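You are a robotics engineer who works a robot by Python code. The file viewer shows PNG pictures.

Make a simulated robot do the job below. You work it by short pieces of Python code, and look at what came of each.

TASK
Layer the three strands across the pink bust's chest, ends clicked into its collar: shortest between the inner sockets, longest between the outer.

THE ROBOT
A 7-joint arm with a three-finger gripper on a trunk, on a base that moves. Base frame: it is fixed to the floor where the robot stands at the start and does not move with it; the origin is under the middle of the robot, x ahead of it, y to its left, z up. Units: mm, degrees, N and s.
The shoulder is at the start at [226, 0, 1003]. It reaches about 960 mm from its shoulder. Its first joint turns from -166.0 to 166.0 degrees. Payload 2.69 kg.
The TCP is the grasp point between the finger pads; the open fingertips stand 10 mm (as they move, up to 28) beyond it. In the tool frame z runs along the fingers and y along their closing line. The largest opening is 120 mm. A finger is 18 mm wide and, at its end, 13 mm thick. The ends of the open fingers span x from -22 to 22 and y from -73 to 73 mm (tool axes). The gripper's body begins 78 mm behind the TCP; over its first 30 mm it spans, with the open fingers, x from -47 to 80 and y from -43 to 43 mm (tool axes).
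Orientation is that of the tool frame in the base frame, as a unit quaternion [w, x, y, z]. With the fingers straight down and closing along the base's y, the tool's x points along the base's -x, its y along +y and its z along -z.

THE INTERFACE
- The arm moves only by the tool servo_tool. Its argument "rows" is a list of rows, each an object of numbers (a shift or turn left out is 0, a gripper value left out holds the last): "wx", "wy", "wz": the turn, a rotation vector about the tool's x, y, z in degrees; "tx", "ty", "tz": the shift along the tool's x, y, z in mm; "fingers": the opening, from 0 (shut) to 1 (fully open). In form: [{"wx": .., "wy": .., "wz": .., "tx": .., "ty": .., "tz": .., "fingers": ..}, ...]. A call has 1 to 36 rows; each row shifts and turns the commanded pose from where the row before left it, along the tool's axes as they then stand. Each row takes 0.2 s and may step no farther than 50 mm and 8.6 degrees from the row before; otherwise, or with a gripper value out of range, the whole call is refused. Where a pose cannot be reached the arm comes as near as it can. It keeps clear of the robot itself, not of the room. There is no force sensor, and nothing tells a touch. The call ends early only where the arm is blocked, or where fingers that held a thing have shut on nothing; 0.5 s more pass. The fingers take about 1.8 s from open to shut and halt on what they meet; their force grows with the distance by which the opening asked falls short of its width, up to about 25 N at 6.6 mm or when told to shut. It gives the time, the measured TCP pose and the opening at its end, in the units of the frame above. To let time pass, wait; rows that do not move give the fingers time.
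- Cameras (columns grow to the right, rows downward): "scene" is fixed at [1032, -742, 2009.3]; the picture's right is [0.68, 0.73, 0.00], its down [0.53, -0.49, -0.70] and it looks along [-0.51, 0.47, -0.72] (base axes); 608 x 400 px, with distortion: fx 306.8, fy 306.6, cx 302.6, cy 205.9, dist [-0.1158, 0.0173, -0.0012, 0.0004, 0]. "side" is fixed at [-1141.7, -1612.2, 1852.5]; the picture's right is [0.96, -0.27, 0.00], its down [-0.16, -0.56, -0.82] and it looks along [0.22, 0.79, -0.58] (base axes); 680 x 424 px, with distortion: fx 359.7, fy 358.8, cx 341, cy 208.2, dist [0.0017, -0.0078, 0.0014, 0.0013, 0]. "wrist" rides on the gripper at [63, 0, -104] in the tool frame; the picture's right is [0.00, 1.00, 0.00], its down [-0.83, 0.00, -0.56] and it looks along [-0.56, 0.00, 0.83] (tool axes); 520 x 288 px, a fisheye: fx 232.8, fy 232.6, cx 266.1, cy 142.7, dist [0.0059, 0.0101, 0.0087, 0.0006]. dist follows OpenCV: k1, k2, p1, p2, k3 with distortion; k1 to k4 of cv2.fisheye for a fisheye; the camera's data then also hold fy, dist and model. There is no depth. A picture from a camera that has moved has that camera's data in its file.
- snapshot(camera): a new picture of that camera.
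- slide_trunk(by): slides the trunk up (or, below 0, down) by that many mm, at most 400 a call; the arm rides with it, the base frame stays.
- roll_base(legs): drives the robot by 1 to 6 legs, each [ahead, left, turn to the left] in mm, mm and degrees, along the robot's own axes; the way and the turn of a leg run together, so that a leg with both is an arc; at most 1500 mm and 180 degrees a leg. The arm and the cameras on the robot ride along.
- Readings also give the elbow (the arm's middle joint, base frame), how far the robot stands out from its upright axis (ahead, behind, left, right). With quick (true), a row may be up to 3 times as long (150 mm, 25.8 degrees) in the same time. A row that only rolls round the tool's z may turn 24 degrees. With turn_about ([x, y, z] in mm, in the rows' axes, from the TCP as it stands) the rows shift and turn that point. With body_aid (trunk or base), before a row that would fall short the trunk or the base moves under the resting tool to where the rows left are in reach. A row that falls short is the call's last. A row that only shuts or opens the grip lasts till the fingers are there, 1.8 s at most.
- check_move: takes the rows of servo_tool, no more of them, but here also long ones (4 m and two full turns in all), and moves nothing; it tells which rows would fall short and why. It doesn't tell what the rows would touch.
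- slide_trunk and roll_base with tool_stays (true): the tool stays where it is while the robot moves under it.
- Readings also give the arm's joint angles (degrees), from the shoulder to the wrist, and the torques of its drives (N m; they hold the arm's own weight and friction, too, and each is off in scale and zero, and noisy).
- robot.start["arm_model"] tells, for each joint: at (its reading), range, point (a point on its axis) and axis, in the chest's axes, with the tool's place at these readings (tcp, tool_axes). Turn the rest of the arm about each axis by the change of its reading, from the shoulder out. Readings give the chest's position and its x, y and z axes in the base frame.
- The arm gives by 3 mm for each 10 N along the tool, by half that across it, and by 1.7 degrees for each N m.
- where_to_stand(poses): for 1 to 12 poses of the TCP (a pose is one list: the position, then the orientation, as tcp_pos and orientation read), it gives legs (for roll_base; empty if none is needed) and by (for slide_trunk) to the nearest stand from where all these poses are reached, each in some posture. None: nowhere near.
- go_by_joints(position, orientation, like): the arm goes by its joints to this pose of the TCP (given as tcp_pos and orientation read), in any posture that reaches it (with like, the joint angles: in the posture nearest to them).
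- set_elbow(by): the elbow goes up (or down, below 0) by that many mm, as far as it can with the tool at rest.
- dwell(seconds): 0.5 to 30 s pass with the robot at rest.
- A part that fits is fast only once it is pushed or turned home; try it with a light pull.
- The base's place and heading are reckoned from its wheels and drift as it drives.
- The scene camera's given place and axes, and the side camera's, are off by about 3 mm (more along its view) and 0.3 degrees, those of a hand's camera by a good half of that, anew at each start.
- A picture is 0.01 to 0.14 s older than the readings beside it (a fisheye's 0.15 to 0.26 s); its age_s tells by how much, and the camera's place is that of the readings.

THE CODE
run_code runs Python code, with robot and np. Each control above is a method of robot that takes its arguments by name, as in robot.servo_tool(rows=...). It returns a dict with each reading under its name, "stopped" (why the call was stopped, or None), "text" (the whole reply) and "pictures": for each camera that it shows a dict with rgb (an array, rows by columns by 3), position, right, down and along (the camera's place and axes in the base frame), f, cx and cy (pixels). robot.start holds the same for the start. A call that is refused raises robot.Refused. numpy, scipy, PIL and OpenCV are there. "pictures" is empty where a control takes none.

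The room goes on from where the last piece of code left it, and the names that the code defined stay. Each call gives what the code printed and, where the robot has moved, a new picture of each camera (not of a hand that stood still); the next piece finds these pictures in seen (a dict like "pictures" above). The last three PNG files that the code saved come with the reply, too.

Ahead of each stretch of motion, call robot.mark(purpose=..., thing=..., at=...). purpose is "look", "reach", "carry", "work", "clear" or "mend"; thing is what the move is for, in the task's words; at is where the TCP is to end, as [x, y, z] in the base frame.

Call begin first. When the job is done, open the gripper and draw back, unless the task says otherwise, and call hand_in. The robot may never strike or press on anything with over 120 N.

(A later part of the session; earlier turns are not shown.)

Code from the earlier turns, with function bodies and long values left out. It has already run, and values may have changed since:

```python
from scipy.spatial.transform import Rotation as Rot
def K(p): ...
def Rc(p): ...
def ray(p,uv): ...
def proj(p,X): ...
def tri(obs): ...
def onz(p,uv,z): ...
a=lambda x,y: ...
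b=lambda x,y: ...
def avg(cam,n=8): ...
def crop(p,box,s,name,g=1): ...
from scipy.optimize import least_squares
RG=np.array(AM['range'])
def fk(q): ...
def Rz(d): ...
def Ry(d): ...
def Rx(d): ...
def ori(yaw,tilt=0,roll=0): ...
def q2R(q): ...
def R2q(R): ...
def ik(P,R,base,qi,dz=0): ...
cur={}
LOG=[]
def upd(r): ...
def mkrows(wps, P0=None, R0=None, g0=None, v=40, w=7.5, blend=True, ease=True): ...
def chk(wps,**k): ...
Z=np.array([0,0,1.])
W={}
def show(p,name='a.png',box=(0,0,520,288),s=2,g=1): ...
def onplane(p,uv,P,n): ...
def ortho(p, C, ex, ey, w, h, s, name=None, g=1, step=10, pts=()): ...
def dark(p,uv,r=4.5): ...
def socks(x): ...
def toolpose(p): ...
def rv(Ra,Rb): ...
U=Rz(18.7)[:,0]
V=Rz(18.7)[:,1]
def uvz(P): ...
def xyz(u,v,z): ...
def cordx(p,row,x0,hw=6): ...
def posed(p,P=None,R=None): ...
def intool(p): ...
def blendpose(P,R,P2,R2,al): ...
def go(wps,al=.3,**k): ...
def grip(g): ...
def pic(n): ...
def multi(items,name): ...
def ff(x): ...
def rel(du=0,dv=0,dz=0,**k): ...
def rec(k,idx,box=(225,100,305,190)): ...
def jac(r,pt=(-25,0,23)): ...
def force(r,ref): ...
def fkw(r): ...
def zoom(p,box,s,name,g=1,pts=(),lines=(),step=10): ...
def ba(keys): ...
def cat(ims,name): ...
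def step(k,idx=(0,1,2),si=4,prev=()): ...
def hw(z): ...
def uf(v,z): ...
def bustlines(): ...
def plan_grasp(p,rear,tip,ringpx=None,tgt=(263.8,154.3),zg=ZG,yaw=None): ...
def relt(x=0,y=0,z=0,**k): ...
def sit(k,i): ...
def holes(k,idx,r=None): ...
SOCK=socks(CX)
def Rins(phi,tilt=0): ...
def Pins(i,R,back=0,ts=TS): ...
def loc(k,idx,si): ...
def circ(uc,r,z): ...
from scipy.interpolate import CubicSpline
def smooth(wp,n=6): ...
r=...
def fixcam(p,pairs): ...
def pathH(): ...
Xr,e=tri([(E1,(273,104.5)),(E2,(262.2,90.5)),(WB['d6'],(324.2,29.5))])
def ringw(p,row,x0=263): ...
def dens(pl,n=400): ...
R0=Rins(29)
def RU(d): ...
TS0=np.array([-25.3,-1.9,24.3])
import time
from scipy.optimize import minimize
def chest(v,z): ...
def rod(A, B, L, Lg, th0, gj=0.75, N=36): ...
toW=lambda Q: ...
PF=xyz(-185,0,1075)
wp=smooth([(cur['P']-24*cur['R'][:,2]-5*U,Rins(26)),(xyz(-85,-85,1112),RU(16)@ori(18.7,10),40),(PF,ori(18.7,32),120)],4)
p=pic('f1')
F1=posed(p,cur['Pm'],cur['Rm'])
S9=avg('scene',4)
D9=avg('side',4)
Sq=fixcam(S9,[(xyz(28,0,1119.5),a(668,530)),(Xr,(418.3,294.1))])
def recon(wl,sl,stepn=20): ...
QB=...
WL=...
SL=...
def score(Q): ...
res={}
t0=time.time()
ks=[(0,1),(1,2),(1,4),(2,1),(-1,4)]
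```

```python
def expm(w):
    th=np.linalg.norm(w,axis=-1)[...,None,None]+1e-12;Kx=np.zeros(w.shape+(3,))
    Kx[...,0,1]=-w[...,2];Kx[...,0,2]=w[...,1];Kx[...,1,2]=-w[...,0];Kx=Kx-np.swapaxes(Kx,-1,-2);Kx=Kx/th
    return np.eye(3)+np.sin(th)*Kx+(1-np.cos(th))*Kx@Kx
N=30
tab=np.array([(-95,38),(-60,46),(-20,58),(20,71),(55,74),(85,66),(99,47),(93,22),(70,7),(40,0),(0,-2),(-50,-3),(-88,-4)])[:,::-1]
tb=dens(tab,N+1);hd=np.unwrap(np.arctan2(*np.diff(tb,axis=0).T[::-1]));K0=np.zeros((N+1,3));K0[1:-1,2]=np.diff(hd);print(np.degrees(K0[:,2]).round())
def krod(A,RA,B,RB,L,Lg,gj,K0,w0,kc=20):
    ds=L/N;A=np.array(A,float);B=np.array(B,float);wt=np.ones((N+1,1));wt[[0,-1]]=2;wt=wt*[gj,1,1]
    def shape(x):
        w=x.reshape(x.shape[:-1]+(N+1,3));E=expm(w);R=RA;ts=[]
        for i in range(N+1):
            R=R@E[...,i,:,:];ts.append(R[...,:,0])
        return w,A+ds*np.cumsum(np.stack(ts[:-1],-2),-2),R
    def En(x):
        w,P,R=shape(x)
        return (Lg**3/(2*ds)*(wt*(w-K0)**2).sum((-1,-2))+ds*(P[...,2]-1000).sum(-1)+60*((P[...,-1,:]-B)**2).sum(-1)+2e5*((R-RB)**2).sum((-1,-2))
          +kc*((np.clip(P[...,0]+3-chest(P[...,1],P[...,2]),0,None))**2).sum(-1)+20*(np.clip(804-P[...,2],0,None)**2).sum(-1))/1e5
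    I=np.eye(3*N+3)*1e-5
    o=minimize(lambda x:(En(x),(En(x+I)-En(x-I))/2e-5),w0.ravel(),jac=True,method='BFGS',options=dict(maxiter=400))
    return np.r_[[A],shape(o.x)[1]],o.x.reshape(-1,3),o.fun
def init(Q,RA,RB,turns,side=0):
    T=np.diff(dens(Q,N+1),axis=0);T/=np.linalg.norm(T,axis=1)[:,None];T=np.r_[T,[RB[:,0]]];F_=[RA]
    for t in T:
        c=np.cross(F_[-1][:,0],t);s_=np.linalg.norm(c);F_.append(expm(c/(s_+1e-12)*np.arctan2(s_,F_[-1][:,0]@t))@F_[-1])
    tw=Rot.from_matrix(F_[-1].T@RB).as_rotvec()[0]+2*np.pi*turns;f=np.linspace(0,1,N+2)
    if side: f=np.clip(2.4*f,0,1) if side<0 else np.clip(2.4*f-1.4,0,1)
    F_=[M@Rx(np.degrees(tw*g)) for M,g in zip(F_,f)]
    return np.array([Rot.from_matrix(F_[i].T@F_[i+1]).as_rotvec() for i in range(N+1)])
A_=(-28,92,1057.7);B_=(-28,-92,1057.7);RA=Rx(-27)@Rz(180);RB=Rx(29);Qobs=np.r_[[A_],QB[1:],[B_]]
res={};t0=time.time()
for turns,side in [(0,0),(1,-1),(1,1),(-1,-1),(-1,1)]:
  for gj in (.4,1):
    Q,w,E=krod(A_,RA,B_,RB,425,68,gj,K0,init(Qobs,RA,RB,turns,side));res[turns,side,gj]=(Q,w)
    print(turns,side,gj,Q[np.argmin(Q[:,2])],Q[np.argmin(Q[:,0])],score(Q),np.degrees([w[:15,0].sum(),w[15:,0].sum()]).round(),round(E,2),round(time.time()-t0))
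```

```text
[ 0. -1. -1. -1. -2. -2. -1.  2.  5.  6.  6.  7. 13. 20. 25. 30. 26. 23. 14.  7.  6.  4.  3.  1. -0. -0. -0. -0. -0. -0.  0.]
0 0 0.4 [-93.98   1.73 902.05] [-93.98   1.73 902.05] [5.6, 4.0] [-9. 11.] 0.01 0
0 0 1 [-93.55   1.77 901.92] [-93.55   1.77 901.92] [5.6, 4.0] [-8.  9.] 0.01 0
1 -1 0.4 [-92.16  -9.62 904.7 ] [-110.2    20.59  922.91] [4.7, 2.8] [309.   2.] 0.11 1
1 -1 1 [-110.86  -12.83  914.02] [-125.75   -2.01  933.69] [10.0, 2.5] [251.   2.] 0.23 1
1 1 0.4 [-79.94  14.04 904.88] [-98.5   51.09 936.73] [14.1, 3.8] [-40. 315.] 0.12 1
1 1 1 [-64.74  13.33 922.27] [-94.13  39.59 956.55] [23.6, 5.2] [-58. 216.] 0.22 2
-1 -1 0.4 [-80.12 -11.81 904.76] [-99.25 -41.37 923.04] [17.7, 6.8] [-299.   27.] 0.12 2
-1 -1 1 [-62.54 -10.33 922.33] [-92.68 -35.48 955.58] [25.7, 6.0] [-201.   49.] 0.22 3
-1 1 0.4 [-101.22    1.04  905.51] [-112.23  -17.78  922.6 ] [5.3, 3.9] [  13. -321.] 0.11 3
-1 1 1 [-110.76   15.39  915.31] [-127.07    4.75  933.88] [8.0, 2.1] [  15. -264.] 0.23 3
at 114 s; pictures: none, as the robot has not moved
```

```python
CH=np.array(LOG[-1]['chest position']);CA=np.array(LOG[-1]['chest axes']).T
def fkW(q): p,R,pts=fk(np.array(q,float));return CH+CA@p,CA@R,CH+pts@CA.T
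def ikw(P,R,qi,extra=lambda q:[]):
    def f(q):
        p,r,_=fkW(q);return np.r_[p-P,300*Rot.from_matrix(r.T@R).as_rotvec(),extra(q),.002*(q-qi)]
    s=least_squares(f,np.array(qi,float));return s.x
qs=np.array([39.2,105.4,-71.8,51.7,122.9,-112.1,9.1])
for ph in (29,24,20):
    R=Rins(ph);P=Pins(0,R,-5,TS0)
    print(ph,[ikw(P,R,qs,lambda q:[q[1]-e])[[1,5,6]].round(1) for e in (100,104,108,112)])
# joint path: pre-insertion -> straight wrist -> the same pose with the wrist flipped
Ra=Rins(20);qa=ikw(Pins(0,Ra,75,TS0),Ra,qs,lambda q:[q[1]-110]);qb=qa+[0,0,0,0,-180,-2*qa[5],-180];print(qa.round(),qb.round())
def f(x):
    Q=np.r_[[qa],x.reshape(3,7),[qb]];r=[.25*np.diff(Q,axis=0).ravel(),[3*Q[2,5]],5*np.clip(Q-(RG[:,1]-4),0,None)[1:4].ravel(),5*np.clip(RG[:,0]+4-Q,0,None)[1:4].ravel()]
    for s_ in np.linspace(.25,3.75,15):
        i=int(s_);p,R,_=fkW(Q[i]+(Q[i+1]-Q[i])*(s_-i));b_=1-abs(s_-2)/2
        r.append(.35*(uvz(p)-[-105-115*b_**.7,-100+15*b_,1080-65*b_]));r.append([25*(1+R[2,2])])
    return np.concatenate(r)
x0=np.array([qa+(qb-qa)*t for t in(.25,.5,.75)]);x0[:,:4]=[[75,115,-85,115],[95,118,-120,140],[75,115,-85,115]]
s=least_squares(f,x0.ravel());QP=np.r_[[qa],s.x.reshape(3,7),[qb]];print(QP.round())
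PATH=[]
for s_ in np.linspace(0,3.999,25):
    i=int(s_);p,R,pts=fkW(QP[i]+(QP[i+1]-QP[i])*(s_-i));PATH.append((p,R));Bm=np.array([U,V,Z])
    print(round(s_,2),uvz(p).round(),'z',Bm@R[:,2],'nose',-Bm@R[:,0],'el',pts[3].round(),'d',round(np.linalg.norm(uvz(p)-A_)))
```

```text
29 [array([ 100. , -118.2,   11.3]), array([ 104. , -114.1,    9.2]), array([ 108. , -110.6,    6.7]), array([ 112. , -107.6,    3.9])]
24 [array([ 100. , -119.2,   12.3]), array([ 104. , -114.9,   10.6]), array([ 108. , -111.2,    8.5]), array([ 112. , -107.8,    6. ])]
20 [array([ 100. , -120. ,   13.1]), array([ 104. , -115.6,   11.7]), array([ 108. , -111.7,    9.9]), array([ 112. , -108.2,    7.6])]
[  55.  110.  -73.   76.  127. -106.   16.] [  55.  110.  -73.   76.  -53.  106. -164.]
[[  55.  110.  -73.   76.  127. -106.   16.]
 [  94.  120.  -60.  143.   88.  -65.  -29.]
 [ 117.  120.  -88.  145.   33.    2.  -74.]
 [  98.  120.  -82.  116.  -22.   52. -119.]
 [  55.  110.  -73.   76.  -53.  106. -164.]]
0.0 [-104.  -98. 1081.] z [-0.    0.34 -0.94] nose [ 1.  0. -0.] el [ 617. -254. 1167.] d 206
0.17 [-115. -108. 1077.] z [ 0.12  0.18 -0.98] nose [0.98 0.14 0.15] el [ 584. -274. 1177.] d 219
0.33 [-127. -114. 1073.] z [ 0.24  0.03 -0.97] nose [0.92 0.33 0.23] el [ 549. -290. 1188.] d 229
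0.5 [-141. -114. 1069.] z [ 0.35 -0.11 -0.93] nose [0.81 0.53 0.24] el [ 514. -300. 1199.] d 235
0.67 [-157. -106. 1063.] z [ 0.46 -0.22 -0.86] nose [0.67 0.73 0.17] el [ 477. -307. 1209.] d 236
0.83 [-176.  -90. 1051.] z [ 0.55 -0.29 -0.78] nose [0.49 0.87 0.02] el [ 441. -308. 1219.] d 234
1.0 [-200.  -65. 1032.] z [ 0.63 -0.31 -0.71] nose [ 0.27  0.95 -0.17] el [ 405. -305. 1229.] d 234
1.17 [-181.  -84. 1034.] z [ 0.72 -0.28 -0.63] nose [ 0.15  0.96 -0.25] el [ 385. -306. 1227.] d 234
1.33 [-171.  -99. 1034.] z [ 0.8  -0.23 -0.55] nose [ 0.02  0.93 -0.37] el [ 365. -306. 1225.] d 240
1.5 [-169. -109. 1031.] z [ 0.86 -0.17 -0.48] nose [-0.1   0.86 -0.49] el [ 345. -305. 1223.] d 247
1.67 [-176. -112. 1024.] z [ 0.9  -0.09 -0.43] nose [-0.22  0.76 -0.62] el [ 325. -302. 1221.] d 255
1.83 [-191. -109. 1011.] z [ 0.92  0.01 -0.4 ] nose [-0.32  0.61 -0.73] el [ 304. -298. 1219.] d 264
2.0 [-215. -101.  993.] z [ 0.91  0.12 -0.39] nose [-0.4   0.44 -0.81] el [ 284. -292. 1217.] d 276
2.17 [-198.  -91. 1018.] z [ 0.9   0.24 -0.35] nose [-0.39  0.13 -0.91] el [ 300. -297. 1218.] d 253
2.33 [-188.  -81. 1034.] z [ 0.87  0.35 -0.36] nose [-0.31 -0.18 -0.93] el [ 317. -302. 1218.] d 237
2.5 [-183.  -75. 1042.] z [ 0.8   0.44 -0.4 ] nose [-0.18 -0.46 -0.87] el [ 334. -305. 1219.] d 229
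2.67 [-183.  -76. 1043.] z [ 0.72  0.5  -0.48] nose [-0.01 -0.68 -0.73] el [ 351. -308. 1219.] d 229
2.83 [-185.  -85. 1040.] z [ 0.64  0.51 -0.58] nose [ 0.16 -0.82 -0.54] el [ 368. -310. 1220.] d 237
3.0 [-188. -103. 1035.] z [ 0.55  0.47 -0.69] nose [ 0.33 -0.88 -0.34] el [ 386. -311. 1220.] d 254
3.17 [-173. -100. 1047.] z [ 0.46  0.49 -0.74] nose [ 0.54 -0.82 -0.21] el [ 425. -314. 1212.] d 241
3.33 [-157.  -99. 1057.] z [ 0.36  0.48 -0.8 ] nose [ 0.71 -0.7  -0.1 ] el [ 465. -313. 1203.] d 231
3.5 [-143.  -99. 1065.] z [ 0.27  0.46 -0.84] nose [ 0.84 -0.54 -0.02] el [ 505. -306. 1194.] d 223
3.67 [-129. -100. 1073.] z [ 0.19  0.43 -0.88] nose [ 0.93 -0.36  0.02] el [ 544. -294. 1185.] d 217
3.83 [-116. -100. 1078.] z [ 0.1   0.39 -0.92] nose [ 0.98 -0.18  0.03] el [ 581. -277. 1176.] d 212
4.0 [-104.  -98. 1081.] z [ 0.    0.34 -0.94] nose [ 1. -0.  0.] el [ 617. -254. 1167.] d 206
at 114 s; pictures: none, as the robot has not moved
```

```python
def planflip(qa,qb,m=3,q1max=100,q2max=117):
    hi=RG[:,1]-4;hi[0]=q1max;hi[1]=q2max;n=m+1
    def f(x):
        Q=np.r_[[qa],x.reshape(m,7),[qb]];r=[.25*np.diff(Q,axis=0).ravel(),5*np.clip(Q-hi,0,None)[1:-1].ravel(),5*np.clip(RG[:,0]+4-Q,0,None)[1:-1].ravel()]
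        for s_ in np.linspace(0,n,18)[1:-1]:
            i=int(s_);p,R,_=fkW(Q[i]+(Q[i+1]-Q[i])*(s_-i));b_=1-abs(2*s_/n-1)
            r.append((uvz(p)-[-105-95*b_**.6,-100+40*b_,1080-85*b_])*[.4,.15,.3]);r.append([30*(1+R[2,2])])
        return np.concatenate(r)
    x0=np.array([qa+(qb-qa)*t for t in np.linspace(0,1,n+1)[1:-1]]);x0[:,:4]=[85,115,-85,130]
    return np.r_[[qa],least_squares(f,x0.ravel()).x.reshape(m,7),[qb]]
QP=planflip(qa,qb,2);print(QP.round())
Bm=np.array([U,V,Z])
def plugpose(p,R): return uvz(p+R@[-1.5,-1.9,24.3]),Bm@R@np.diag([-1.,1,-1])
print(plugpose(Pins(0,R0,0,TS0),R0),RB)
w=res[-1,1,1][1];n=len(QP)-1
poses=[(Pins(0,Rins(25),40,TS0),Rins(25))]+[fkW(QP[min(int(s_),n-1)]+(QP[min(int(s_),n-1)+1]-QP[min(int(s_),n-1)])*(s_-min(int(s_),n-1)))[:2] for s_ in np.linspace(0,n,19)]+[(Pins(0,Rins(24),b_,TS0),Rins(24)) for b_ in(35,0)]
for p,R in poses:
    Bp,RBp=plugpose(p,R);Q,w,E=krod(A_,RA,Bp,RBp,425,68,1,K0,w);T=(toW(Q)-p)@R
    print(uvz(p).round(),'z',(Bm@R[:,2]).round(1),'low',Q[np.argmin(Q[:,2])].round(),'tw',np.degrees([w[:15,0].sum(),w[15:,0].sum()]).round(),'in tool',T[2].round(),T[5].round(),T[9].round(),'min z',T[3:,2].min().round(),'chest',(chest(Q[4:-4,1],Q[4:-4,2])-Q[4:-4,0]).min().round())
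```

```text
[[  55.  110.  -73.   76.  127. -106.   16.]
 [ 100.  117.  -65.  143.  100.  -53.  -44.]
 [ 103.  118.  -97.  141.   25.   14. -104.]
 [  55.  110.  -73.   76.  -53.  106. -164.]]
(array([ -27.77,  -91.76, 1057.73]), array([[ 1.  , -0.  ,  0.  ],
       [ 0.  ,  0.87, -0.48],
       [-0.  ,  0.48,  0.87]])) [[ 1.    0.    0.  ]
 [ 0.    0.87 -0.48]
 [ 0.    0.48  0.87]]
[ -69. -100. 1081.] z [ 0.   0.4 -0.9] low [-120.   25.  912.] tw [  17. -268.] in tool [-17. 156. 111.] [  2. 130. 139.] [ 12.  90. 178.] min z 26.0 chest 51.0
[-104.  -98. 1081.] z [-0.   0.3 -0.9] low [-129.   30.  913.] tw [  14. -268.] in tool [-51. 163.  97.] [-31. 140. 126.] [-17. 105. 168.] min z 26.0 chest 58.0
[-114. -109. 1072.] z [ 0.1  0.2 -1. ] low [-127.   27.  914.] tw [   2. -265.] in tool [-87. 172.  79.] [-59. 156. 107.] [-34. 131. 151.] min z 26.0 chest 57.0
[-127. -114. 1063.] z [ 0.3  0.1 -1. ] low [-125.   22.  914.] tw [  -9. -257.] in tool [-134.  158.   59.] [-102.  153.   86.] [-68. 139. 130.] min z 26.0 chest 56.0
[-144. -112. 1052.] z [ 0.4  0.  -0.9] low [-120.   17.  913.] tw [ -14. -245.] in tool [-181.  116.   44.] [-147.  121.   69.] [-109.  121.  111.] min z 26.0 chest 54.0
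[-164. -102. 1038.] z [ 0.5 -0.  -0.9] low [-122.    6.  906.] tw [ -11. -229.] in tool [-212.   43.   37.] [-180.   59.   60.] [-144.   73.  101.] min z 25.0 chest 50.0
[-188.  -82. 1020.] z [ 0.5 -0.1 -0.8] low [-111.   11.  896.] tw [  -3. -206.] in tool [-209.  -50.   39.] [-184.  -23.   61.] [-155.    3.  101.] min z 25.0 chest 45.0
[-218.  -52.  995.] z [ 0.6 -0.1 -0.8] low [-111.   16.  883.] tw [   7. -180.] in tool [-160. -146.   50.] [-147. -111.   70.] [-131.  -74.  110.] min z 25.0 chest 41.0
[-185.  -69. 1003.] z [ 0.7 -0.1 -0.7] low [-87.  20. 885.] tw [   1. -181.] in tool [-139. -146.   58.] [-136. -107.   73.] [-130.  -64.  109.] min z 25.0 chest 27.0
[-162.  -77. 1009.] z [ 0.8 -0.  -0.6] low [-75.  16. 887.] tw [  -4. -170.] in tool [-109. -157.   66.] [-117. -117.   76.] [-125.  -71.  108.] min z 25.0 chest 18.0
[-151.  -76. 1010.] z [ 0.9  0.  -0.5] low [-69.  23. 887.] tw [  -6. -147.] in tool [ -62. -167.   79.] [ -84. -132.   84.] [-108.  -89.  112.] min z 25.0 chest 13.0
[-151.  -65. 1003.] z [ 0.9  0.2 -0.4] low [-71.  44. 882.] tw [  -6. -111.] in tool [   3. -161.   98.] [ -32. -138.  100.] [ -73. -107.  124.] min z 25.0 chest 19.0
[-164.  -47.  986.] z [ 0.9  0.3 -0.4] low [-79.  79. 875.] tw [  3. -71.] in tool [  77. -124.  119.] [  36. -118.  120.] [ -14. -107.  144.] min z 25.0 chest 33.0
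[-191.  -26.  960.] z [ 0.8  0.4 -0.4] low [-90. 104. 867.] tw [ 20. -41.] in tool [145. -45. 133.] [104. -55. 138.] [ 55. -61. 165.] min z 25.0 chest 42.0
[-163.   -4. 1005.] z [ 0.7  0.6 -0.3] low [-112.  115.  877.] tw [26. 15.] in tool [ 82.  36. 124.] [ 54.   6. 130.] [ 13. -23. 156.] min z 25.0 chest 61.0
[-150.    7. 1031.] z [ 0.5  0.8 -0.4] low [-127.  114.  883.] tw [25. 46.] in tool [ 26.  70. 107.] [ 16.  31. 119.] [ -7. -12. 148.] min z 25.0 chest 68.0
[-141.    1. 1044.] z [ 0.3  0.8 -0.6] low [-132.   99.  883.] tw [19. 53.] in tool [-7. 82. 97.] [ -1.  44. 115.] [ -5.  -0. 151.] min z 25.0 chest 69.0
[-128.  -23. 1054.] z [ 0.2  0.7 -0.7] low [-133.   73.  884.] tw [12. 45.] in tool [-21.  97.  96.] [ -4.  65. 119.] [  5.  26. 159.] min z 25.0 chest 68.0
[-114.  -59. 1066.] z [ 0.1  0.5 -0.9] low [-126.   50.  891.] tw [ 8. 31.] in tool [-30. 126.  98.] [ -8. 101. 124.] [  9.  67. 166.] min z 26.0 chest 68.0
[-104.  -98. 1081.] z [ 0.   0.3 -0.9] low [-127.   13.  906.] tw [ 9. 18.] in tool [-51. 164.  96.] [-26. 143. 123.] [ -6. 111. 165.] min z 26.0 chest 68.0
[ -64. -100. 1081.] z [ 0.   0.4 -0.9] low [-110.    7.  903.] tw [-0. 13.] in tool [-11. 158. 107.] [ 12. 135. 134.] [ 28.  98. 174.] min z 26.0 chest 59.0
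[ -29. -100. 1081.] z [ 0.   0.4 -0.9] low [-94.   2. 902.] tw [-8.  5.] in tool [ 24. 158. 107.] [ 45. 133. 134.] [ 57.  95. 174.] min z 26.0 chest 43.0
at 114 s; pictures: none, as the robot has not moved
```

```python
R0=Rins(28);TS0=np.array([-24.6,-1.7,24.0]);PG=Pins(0,R0,0,TS0);print(PG)
robot.mark(purpose='mend',thing='right end of the longest (bead) strand: take a twist out',at=PG.tolist())
wp=smooth([(xyz(-85,-85,1112),RU(16)@ori(18.7,10),18),(PG-34*R0[:,2]-8*U,R0,18),(PG-16*R0[:,2]-3*U,R0,18)],4)
chk(wp);go(wp,v=24,w=6);REF=LOG[-1]
p=pic('m1');multi([(W['q6'],(225,90,305,180),8),(p,(225,90,305,180),8,dict(step=5,pts=proj(p,[SOCK[0],SOCK[0]-23.5*U])))],'a.png')
```

```text
[ 975.05  -31.33 1079.72]
9 every row is in reach
t 116.5 P [ 974.   -40.6 1094.2] gap 18.0 q [37.9, 107.5, -72.6, 47.6, 122.8, -114.4, 7.2] stop None
  err uvz [-1.16 -0.84 -0.36] [-0.08  0.33  0.05] 12 rows; tq [-1.81, 23.41, 8.52, 0.84, 0.8, -0.02, -0.06]
at 117 s; pictures: scene, wrist, side, a.png
```

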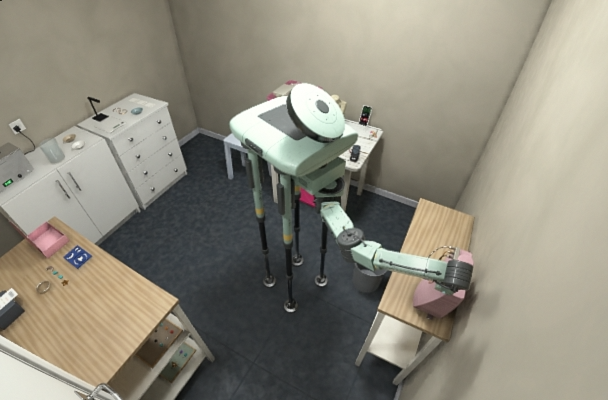

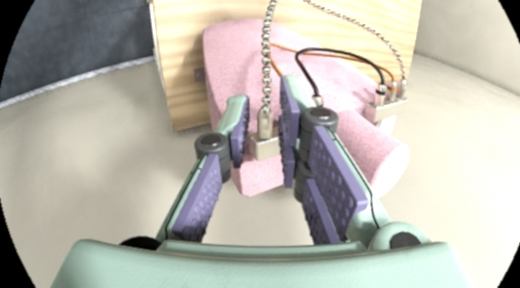

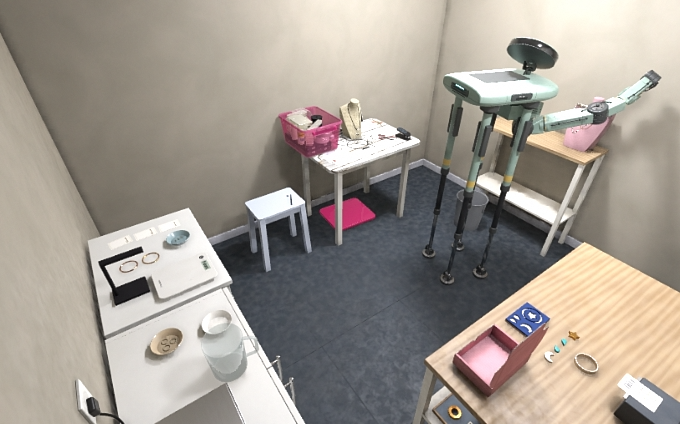

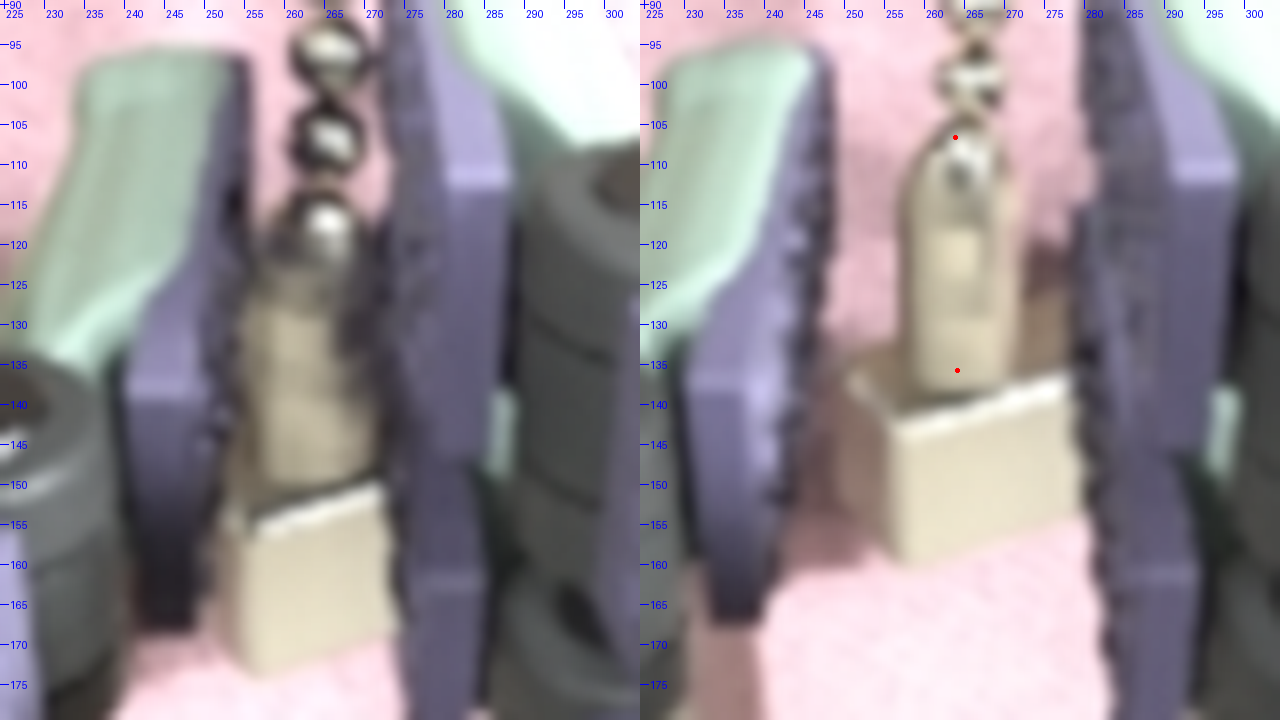

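```python
relt(-2,0.5,15.8,v=6);force(LOG[-1],REF)
pic('m2');multi([(W[j],(225,90,305,180),8) for j in ('q6','m2')],'a.png');print(cur['Rm'].T@(SOCK[0]-cur['Pm']))
```

```text
t 117.9 P [ 973.   -31.6 1080.2] gap 18.0 q [39.0, 105.9, -72.2, 51.6, 122.5, -112.5, 9.0] stop None
  err uvz [-0.6   0.52  0.22] [-0.06  0.17 -0.03] 5 rows; tq [-1.6, 22.96, 9.01, 0.58, 0.89, 0.01, -0.04]
force on hand uvz [-0.05  0.06 -0.4 ] resid [ 0.19 -0.64  0.35 -0.22  0.06  0.    0.02]
[-26.68  -2.54  24.04]
at 118 s; pictures: scene, wrist, side, a.png
```

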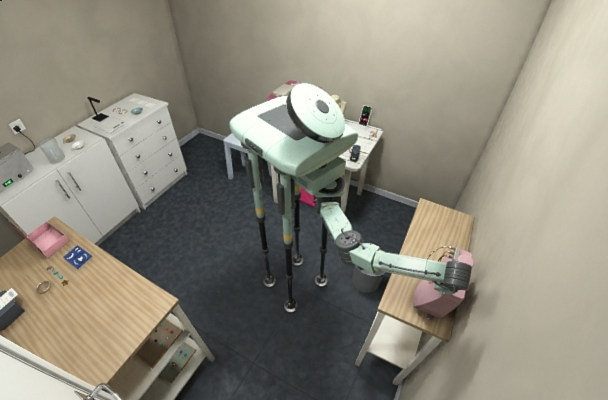

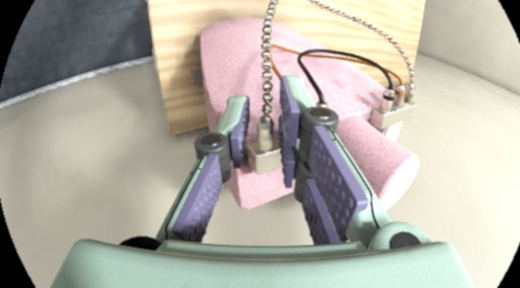

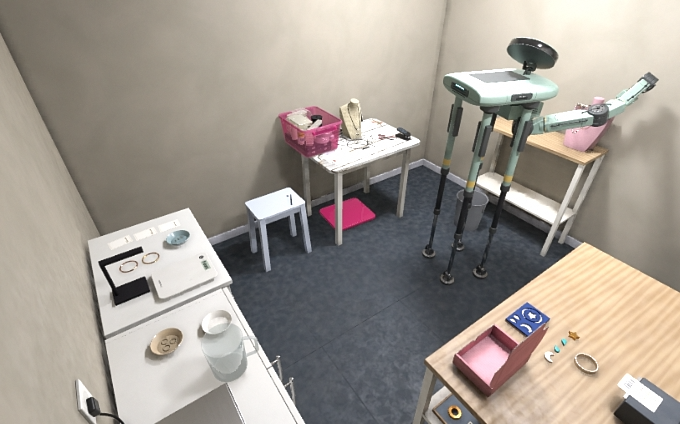

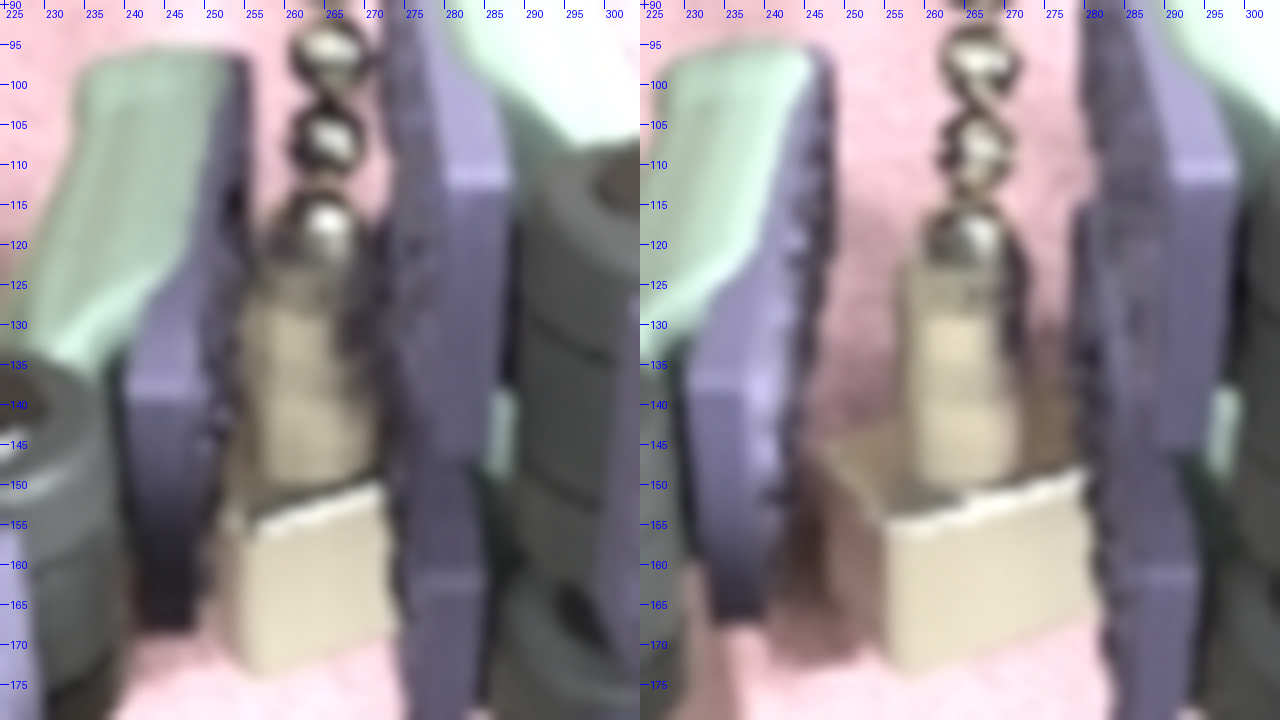

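```python
go([(cur['P']+cur['R']@[-.7,.8,.9],cur['R'],0)],al=0);grip(0);force(LOG[-1],REF);pic('m3');PSEAT=(cur['P'].copy(),cur['R'].copy())
rel(-6,v=2);force(LOG[-1],REF)
pic('m4');multi([(W[j],(225,90,305,180),6) for j in ('q6','m3','m4')],'a.png')
```

```text
t 118.5 P [ 973.7  -31.7 1079.4] gap 10.3 q [39.0, 105.9, -72.1, 51.8, 122.5, -112.4, 9.2] stop None
  err uvz [-1.41 -0.59 -0.11] [-0.04  0.26  0.  ] 1 rows; tq [-2.28, 23.64, 9.08, 0.47, 0.98, 0.04, -0.09]
t 118.8 P [ 973.7  -31.7 1079.4] gap 10.3 q [39.0, 105.9, -72.2, 51.8, 122.5, -112.4, 9.2] stop None
  err uvz [-0.72 -1.15 -0.21] [-0.07  0.18  0.12] [-2.25, 23.76, 8.92, 0.57, 1.01, 0.1, -0.06]
force on hand uvz [-0.34 -0.34 -1.02] resid [-0.18 -0.14 -0.02 -0.3   0.03 -0.02  0.02]
t 120.3 P [ 969.9  -32.9 1079.3] gap 10.3 q [40.1, 105.6, -71.6, 53.5, 122.7, -111.7, 9.8] stop None
  err uvz [ 1.25 -0.76 -0.17] [-0.09 -0.28 -0.02] 5 rows; tq [-0.47, 23.81, 9.38, 0.65, 1.12, -1.25, -0.03]
force on hand uvz [ 5.05  0.65 -1.99] resid [-0.05 -0.58  0.4  -0.26  0.03 -0.01  0.04]
at 120 s; pictures: scene, wrist, side, a.png
```

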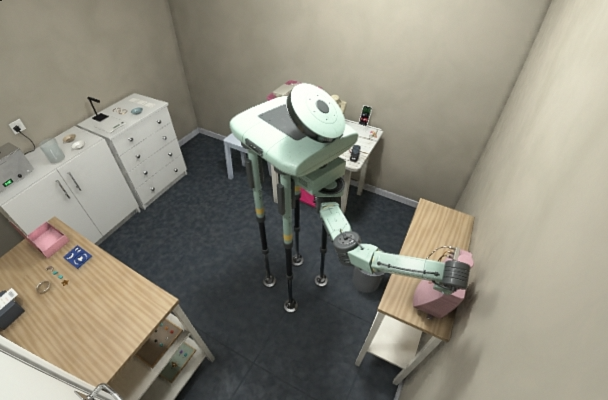

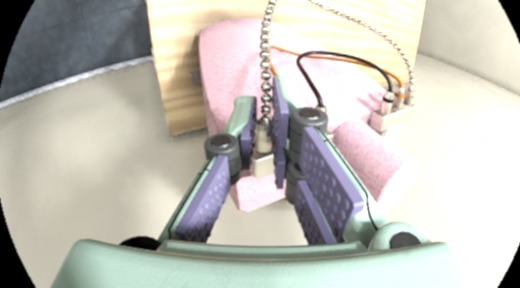

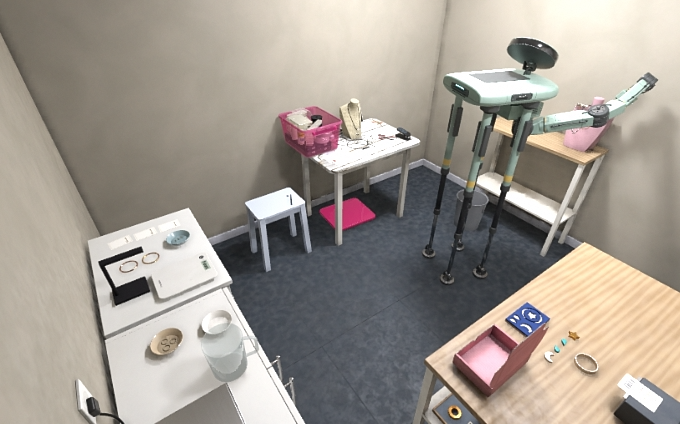

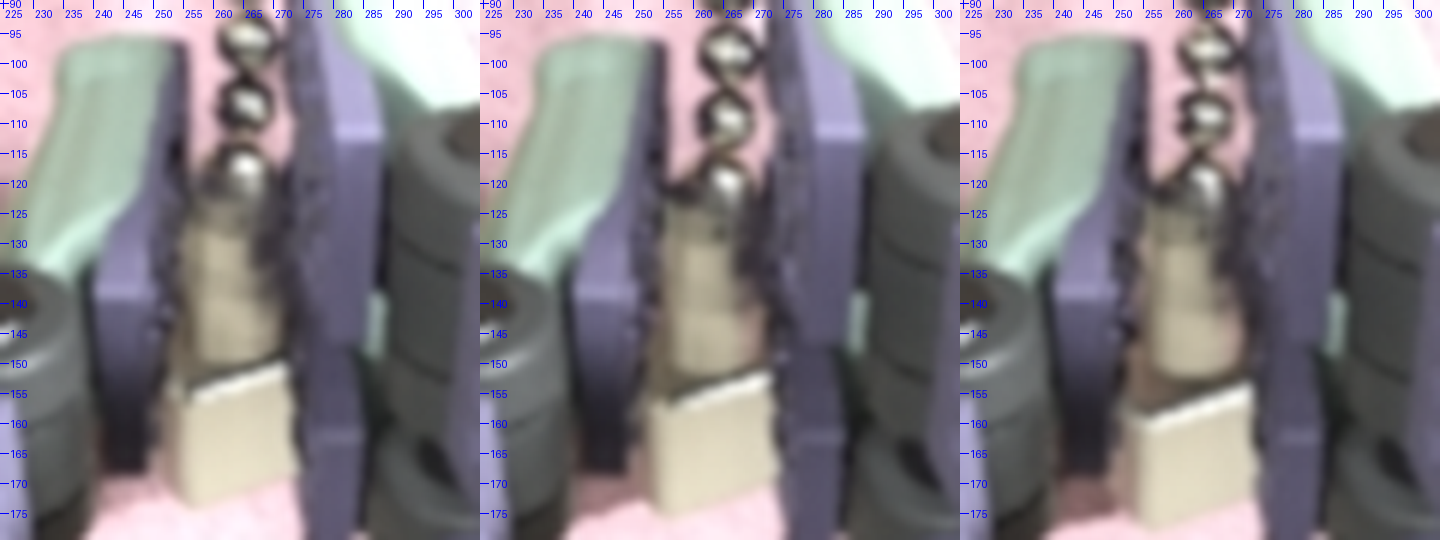

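```python
TS0=np.array([-26.3,-1.8,24.0]);Ra=Rins(20)
go([(cur['P']-12*U,cur['R'])],al=0,v=5)
p=pic('m5');s=loc('m5',[0],0);M5=(cur['P'].copy(),s.copy())
go([(cur['P']-18*U,cur['R']),(Pins(0,Ra,75,TS0),Ra)],v=22)
pic('m6');multi([(W[j],(225,100,305,190),6) for j in ('q4','m5','m6')],'a.png')
CH=np.array(LOG[-1]['chest position']);CA=np.array(LOG[-1]['chest axes']).T
qa=np.array(LOG[-1]['joint angles']);qb=qa+[0,0,0,0,-180,-2*qa[5],-180];QP=planflip(qa,qb,2,98,115);print(QP.round(),CH)
for i in range(3):
    print([uvz(fkW(QP[i]+(QP[i+1]-QP[i])*t)[0]).round().tolist() for t in np.linspace(0,1,5)])
```

```text
t 121.4 P [ 956.8  -36.  1080.8] gap 10.3 q [43.1, 105.9, -72.1, 57.9, 124.9, -110.5, 11.1] stop None
  err uvz [-0.03  0.21  1.26] [-0.09 -0.22 -0.09] 5 rows; tq [-1.94, 22.28, 9.39, 0.04, 0.91, -0.02, -0.04]
{0: (array([261.28, 163.34]), array([ 0.24, -2.11]))}
collar [ 965.43   72.95 1057.8    18.7    43.92   23.99] sd [0.26 0.18 0.29 0.07 0.12 0.06] cost 36.31019189292408
socket in tool [-42.07  -3.44  25.21] axis in tool [-1. -0.  0.]
t 122.9 P [ 901.9  -53.2 1081.2] gap 10.3 q [54.0, 107.8, -69.9, 76.3, 124.6, -108.1, 17.2] stop None
  err uvz [ 0.07 -0.07  0.27] [-0.01 -0.16  0.14] 5 rows; tq [-2.35, 19.1, 9.84, -1.35, 0.66, -0.12, -0.12]
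[[  54.  108.  -70.   76.  125. -108.   17.]
 [  99.  115.  -64.  143.   98.  -56.  -43.]
 [ 102.  116.  -98.  141.   24.   14. -103.]
 [  54.  108.  -70.   76.  -55.  108. -163.]] [ 295.5   -0.8 1033.3]
[[-105.0, -100.0, 1082.0], [-121.0, -112.0, 1069.0], [-144.0, -111.0, 1054.0], [-176.0, -92.0, 1030.0], [-218.0, -52.0, 994.0]]
[[-218.0, -52.0, 994.0], [-169.0, -71.0, 1004.0], [-146.0, -69.0, 1008.0], [-151.0, -47.0, 994.0], [-188.0, -14.0, 958.0]]
[[-188.0, -14.0, 958.0], [-155.0, 16.0, 1020.0], [-141.0, 10.0, 1045.0], [-121.0, -36.0, 1060.0], [-105.0, -99.0, 1082.0]]
at 123 s; pictures: scene, wrist, side, a.png
```

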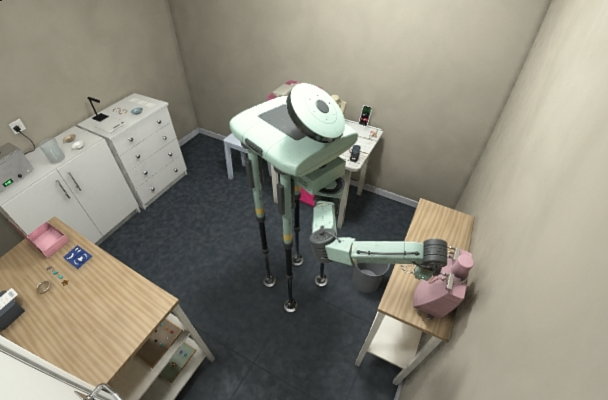

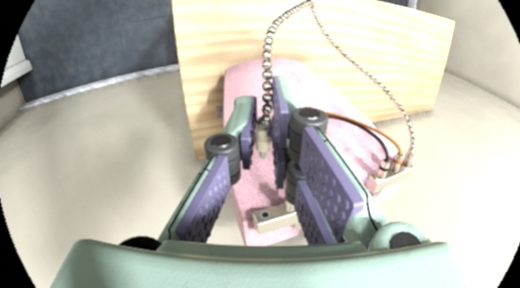

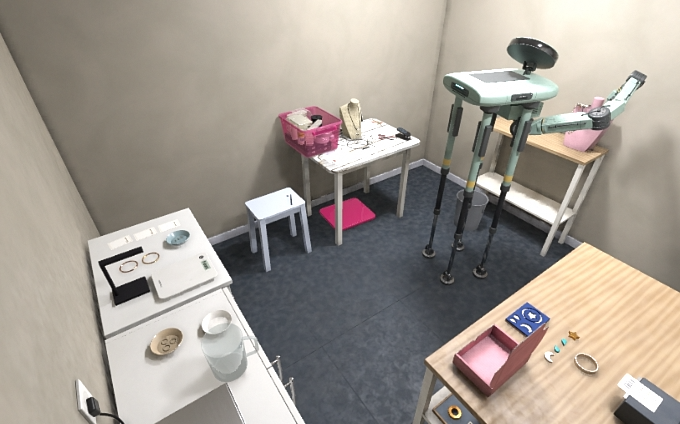

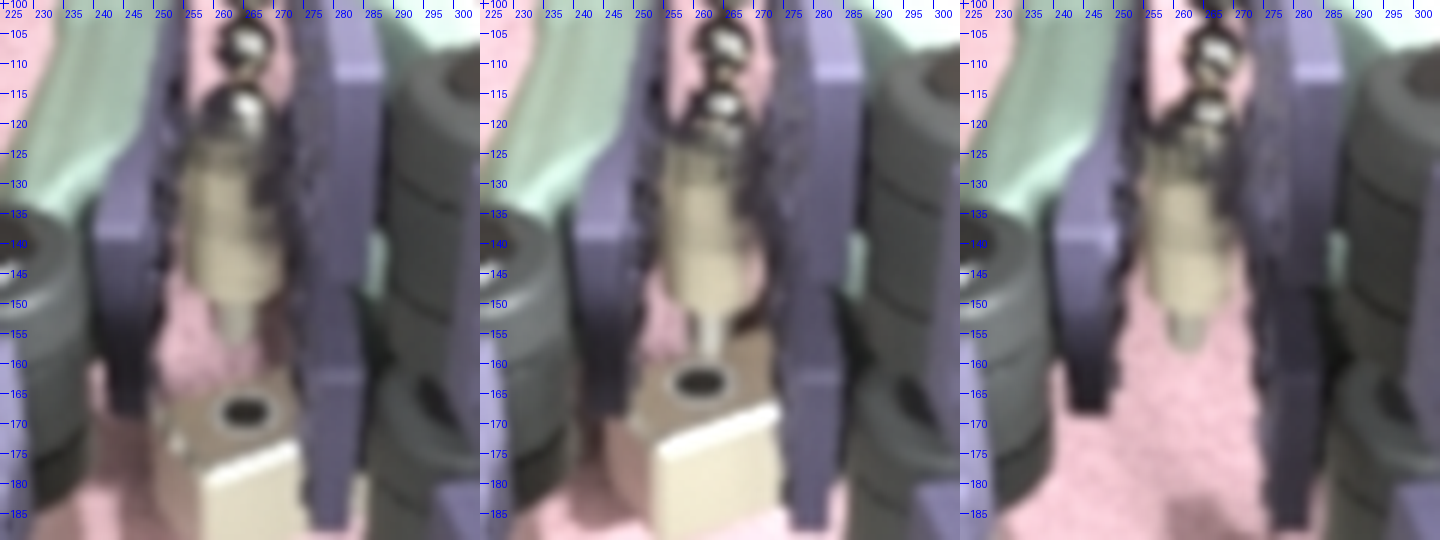

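```python
def hop(q):
    P,R,_=fkW(q)
    r=upd(robot.go_by_joints(position=P.tolist(),orientation=R2q(R),like=[float(x) for x in q]))
    cur['Pm'],cur['Rm']=blendpose(cur['P'],cur['R'],*toolpose(robot.snapshot(camera='wrist')['pictures']['wrist']),.35);print('  off',cur['Pm']-P,rv(R,cur['Rm']))
    cur['P'],cur['R']=blendpose(P,R,cur['Pm'],cur['Rm'],.3 if np.linalg.norm(cur['Pm']-P)<5 else 1);return r
r=hop(QP[1]);pic('m7')
if not r['stopped'] and np.abs(np.array(r['joint angles'])-QP[1]).max()<15 and r['finger_gap']>9:
    r=hop(QP[2]);pic('m8')
cat([zoom(W[k],(0,0,520,288),1,None) for k in ('m7','m8') if k in W],'a.png')
```

```text
Traceback (most recent call last):
  File "code90", line 6, in <module>
    r=hop(QP[1]);pic('m7')
  File "code90", line 3, in hop
    r=upd(robot.go_by_joints(position=P.tolist(),orientation=R2q(R),like=[float(x) for x in q]))
          ~~~~~~~~~~~~~~~~~~^^^^^^^^^^^^^^^^^^^^^^^^^^^^^^^^^^^^^^^^^^^^^^^^^^^^^^^^^^^^^^^^^^^
Refused: it found no way there; nothing moved
at 123 s; pictures: scene, wrist, side
```

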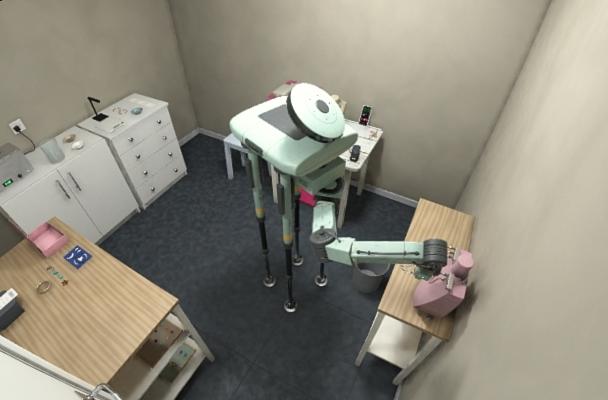

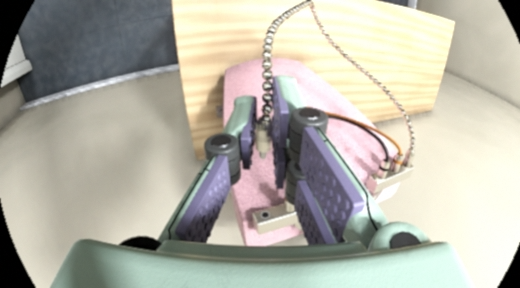

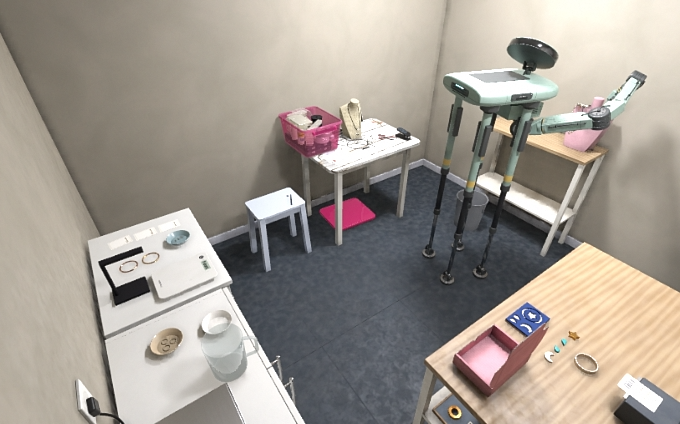

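```python
def planflip2(qa,qb,m=9,q1max=92,q2max=105,out=80,dz=90,dv=40):
    hi=RG[:,1]-4;hi[0]=q1max;hi[1]=q2max;hi[3]=138;n=m+1
    def f(x):
        Q=np.r_[[qa],x.reshape(m,7),[qb]];r=[.4*np.diff(Q,axis=0).ravel(),.6*np.diff(Q,2,axis=0).ravel(),5*np.clip(Q-hi,0,None)[2:-2].ravel()]
        for i in range(1,n):
            p,R,_=fkW(Q[i]);b_=np.sin(np.pi*i/n)
            r.append((uvz(p)-[-105-out*b_,-100+dv*b_,1080-dz*b_])*[.5,.2,.4]);r.append([30*(1+R[2,2])])
        return np.concatenate(r)
    x0=np.array([qa+(qb-qa)*t for t in np.linspace(0,1,n+1)[1:-1]]);x0[:,:4]=[80,q2max,-85,125]
    return np.r_[[qa],least_squares(f,x0.ravel(),max_nfev=25).x.reshape(m,7),[qb]]
def cart(Q,n=30):
    c=CubicSpline(np.linspace(0,1,len(Q)),Q);return [fkW(c(t))[:2] for t in np.linspace(0,1,n+1)[1:]]
def rawrows(wps):
    rows=[];Pp,Rp=cur['P'],cur['R']
    for P,R in wps: rows.append(dict(zip(['tx','ty','tz','wx','wy','wz'],map(float,np.r_[Rp.T@(P-Pp),rv(Rp,R)]))));Pp,Rp=P,R
    return rows
FL={}
for e in (108,100,92):
    FL[e]=planflip2(qa,qb,q2max=e);print(e);print(FL[e][[2,4,5,6,8]].round(),[(uvz(fkW(q)[0]).round(),(Bm@fkW(q)[1][:,2]).round(2)) for q in FL[e][[4,5,6]]])
    print(robot.check_move(rows=rawrows(cart(FL[e])))['text'])
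```

```text
108
[[  75.  108.  -67.  114.  112.  -83.  -19.]
 [  93.  108.  -78.  139.   80.  -42.  -55.]
 [  94.  108.  -95.  139.   45.   -3.  -73.]
 [  93.  108.  -97.  127.    8.   34.  -91.]
 [  76.  108.  -79.   99.  -37.   79. -127.]] [(array([-149.,  -72.,  973.]), array([ 0.76,  0.02, -0.65])), (array([-130.,  -22.,  971.]), array([ 0.88,  0.35, -0.32])), (array([-162.,  -11.,  987.]), array([ 0.65,  0.71, -0.27]))]
would fall short: row 17, 18, 19, 20, 21, 22, 23, 24, 25, 26, 27, 28, 29, 30 (row 17: joint 7 at its end (1 is at the shoulder); short by 5.0 mm and 8.0 degrees; another posture of the arm reaches the last pose; with body_aid the robot looks for a place from which the rows are in reach)
100
[[  76.  100.  -64.  115.  110.  -83.  -19.]
 [  93.  100.  -80.  139.   73.  -38.  -55.]
 [  94.  101.  -96.  139.   34.    4.  -73.]
 [  93.  101.  -94.  124.   -5.   40.  -91.]
 [  74.  100.  -73.   99.  -43.   84. -127.]] [(array([-138.,  -70.,  973.]), array([ 0.83,  0.08, -0.55])), (array([-134.,    1.,  981.]), array([ 0.87,  0.47, -0.18])), (array([-168.,  -14.,  989.]), array([ 0.59,  0.77, -0.24]))]
would fall short: row 17, 18, 19, 20, 21, 22, 23, 24, 25, 26, 27, 28, 29, 30 (row 17: joint 7 at its end (1 is at the shoulder); short by 14.0 mm and 20.0 degrees; another posture of the arm reaches the last pose; with body_aid the robot looks for a place from which the rows are in reach)
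92
[[  75.   92.  -61.  115.  109.  -85.  -19.]
 [  93.   92.  -79.  139.   72.  -41.  -55.]
 [  94.   93.  -96.  139.   31.    2.  -73.]
 [  93.   93.  -92.  124.  -10.   41.  -91.]
 [  74.   92.  -68.  100.  -47.   85. -127.]] [(array([-136.,  -71.,  975.]), array([ 0.86,  0.11, -0.51])), (array([-130.,    4.,  987.]), array([ 0.88,  0.47, -0.08])), (array([-168.,   -9.,  992.]), array([ 0.59,  0.79, -0.16]))]
every row is in reach
at 123 s; pictures: scene, wrist, side
```

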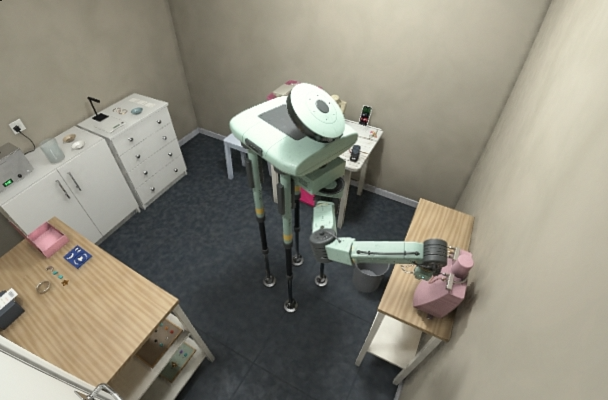

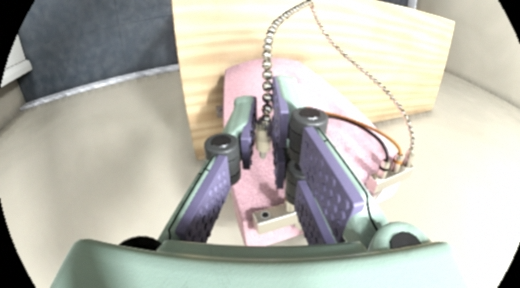

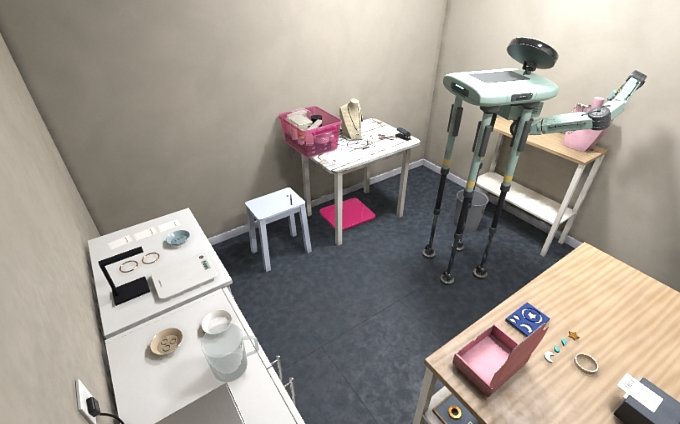

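```python
def simrod(wps,verbose=False):
    w=res[-1,1,1][1];mz=[];mc=[]
    for p,R in [(cur['P'],cur['R'])]+wps:
        Bp,RBp=plugpose(p,R);Q,w,E=krod(A_,RA,Bp,RBp,425,68,1,K0,w);T=(toW(Q)-p)@R
        mz.append(T[:-3,2].min());mc.append((chest(Q[3:-1,1],Q[3:-1,2])-Q[3:-1,0]).min())
        if verbose: print(uvz(p).round(),'nose',(-Bm@R[:,0]).round(1),'low',Q[np.argmin(Q[:,2])].round(),'tw',np.degrees([w[:15,0].sum(),w[15:,0].sum()]).round(),T[-4].round(),T[-8].round(),T[-12].round(),T[-16].round(),round(mz[-1]),round(mc[-1]))
    print('min tool z',round(min(mz)),'min chest',round(min(mc)),'final twist',np.degrees([w[:15,0].sum(),w[15:,0].sum()]).round())
Rf=Rins(24);tail=[(Pins(0,Rf,25,TS0),Rf),(Pins(0,Rf,10,TS0),Rf),(Pins(0,Rf,-6,TS0),Rf)]
for key in [(92,80,90,40),(88,100,90,20),(84,100,90,20),(92,100,130,20),(88,100,130,20),(84,100,130,20),(80,100,130,20)]:
    FL[key]=planflip2(qa,qb,q1max=98,q2max=key[0],out=key[1],dz=key[2],dv=key[3]);print(key,[(uvz(fkW(q)[0]).round(),(Bm@fkW(q)[1][:,2]).round(2)) for q in FL[key][[5]]])
    print(robot.check_move(rows=rawrows(cart(FL[key],33)+tail))['text'][:140]);simrod(cart(FL[key],20))
```

```text
(92, 80, 90, 40) [(array([-141.,  -45.,  985.]), array([ 0.93,  0.35, -0.1 ]))]
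every row is in reach
min tool z 47 min chest 7 final twist [ 9. 18.]
(88, 100, 90, 20) [(array([-145.,  -38.,  990.]), array([ 0.92,  0.39, -0.03]))]
every row is in reach
min tool z 48 min chest 8 final twist [ 9. 18.]
(84, 100, 90, 20) [(array([-142.,  -40.,  994.]), array([0.93, 0.37, 0.02]))]
every row is in reach
min tool z 48 min chest 6 final twist [ 9. 18.]
(92, 100, 130, 20) [(array([-149.,  -50.,  938.]), array([ 0.93,  0.34, -0.17]))]
every row is in reach
min tool z 33 min chest 7 final twist [ 9. 18.]
(88, 100, 130, 20) [(array([-145.,  -48.,  940.]), array([ 0.93,  0.33, -0.13]))]
every row is in reach
min tool z 40 min chest 7 final twist [ 9. 18.]
(84, 100, 130, 20) [(array([-141.,  -47.,  943.]), array([ 0.94,  0.32, -0.09]))]
every row is in reach
min tool z 44 min chest 6 final twist [ 9. 18.]
(80, 100, 130, 20) [(array([-137.,  -48.,  947.]), array([ 0.95,  0.3 , -0.05]))]
every row is in reach
min tool z 47 min chest 6 final twist [ 9. 18.]
at 123 s; pictures: scene, wrist, side
```

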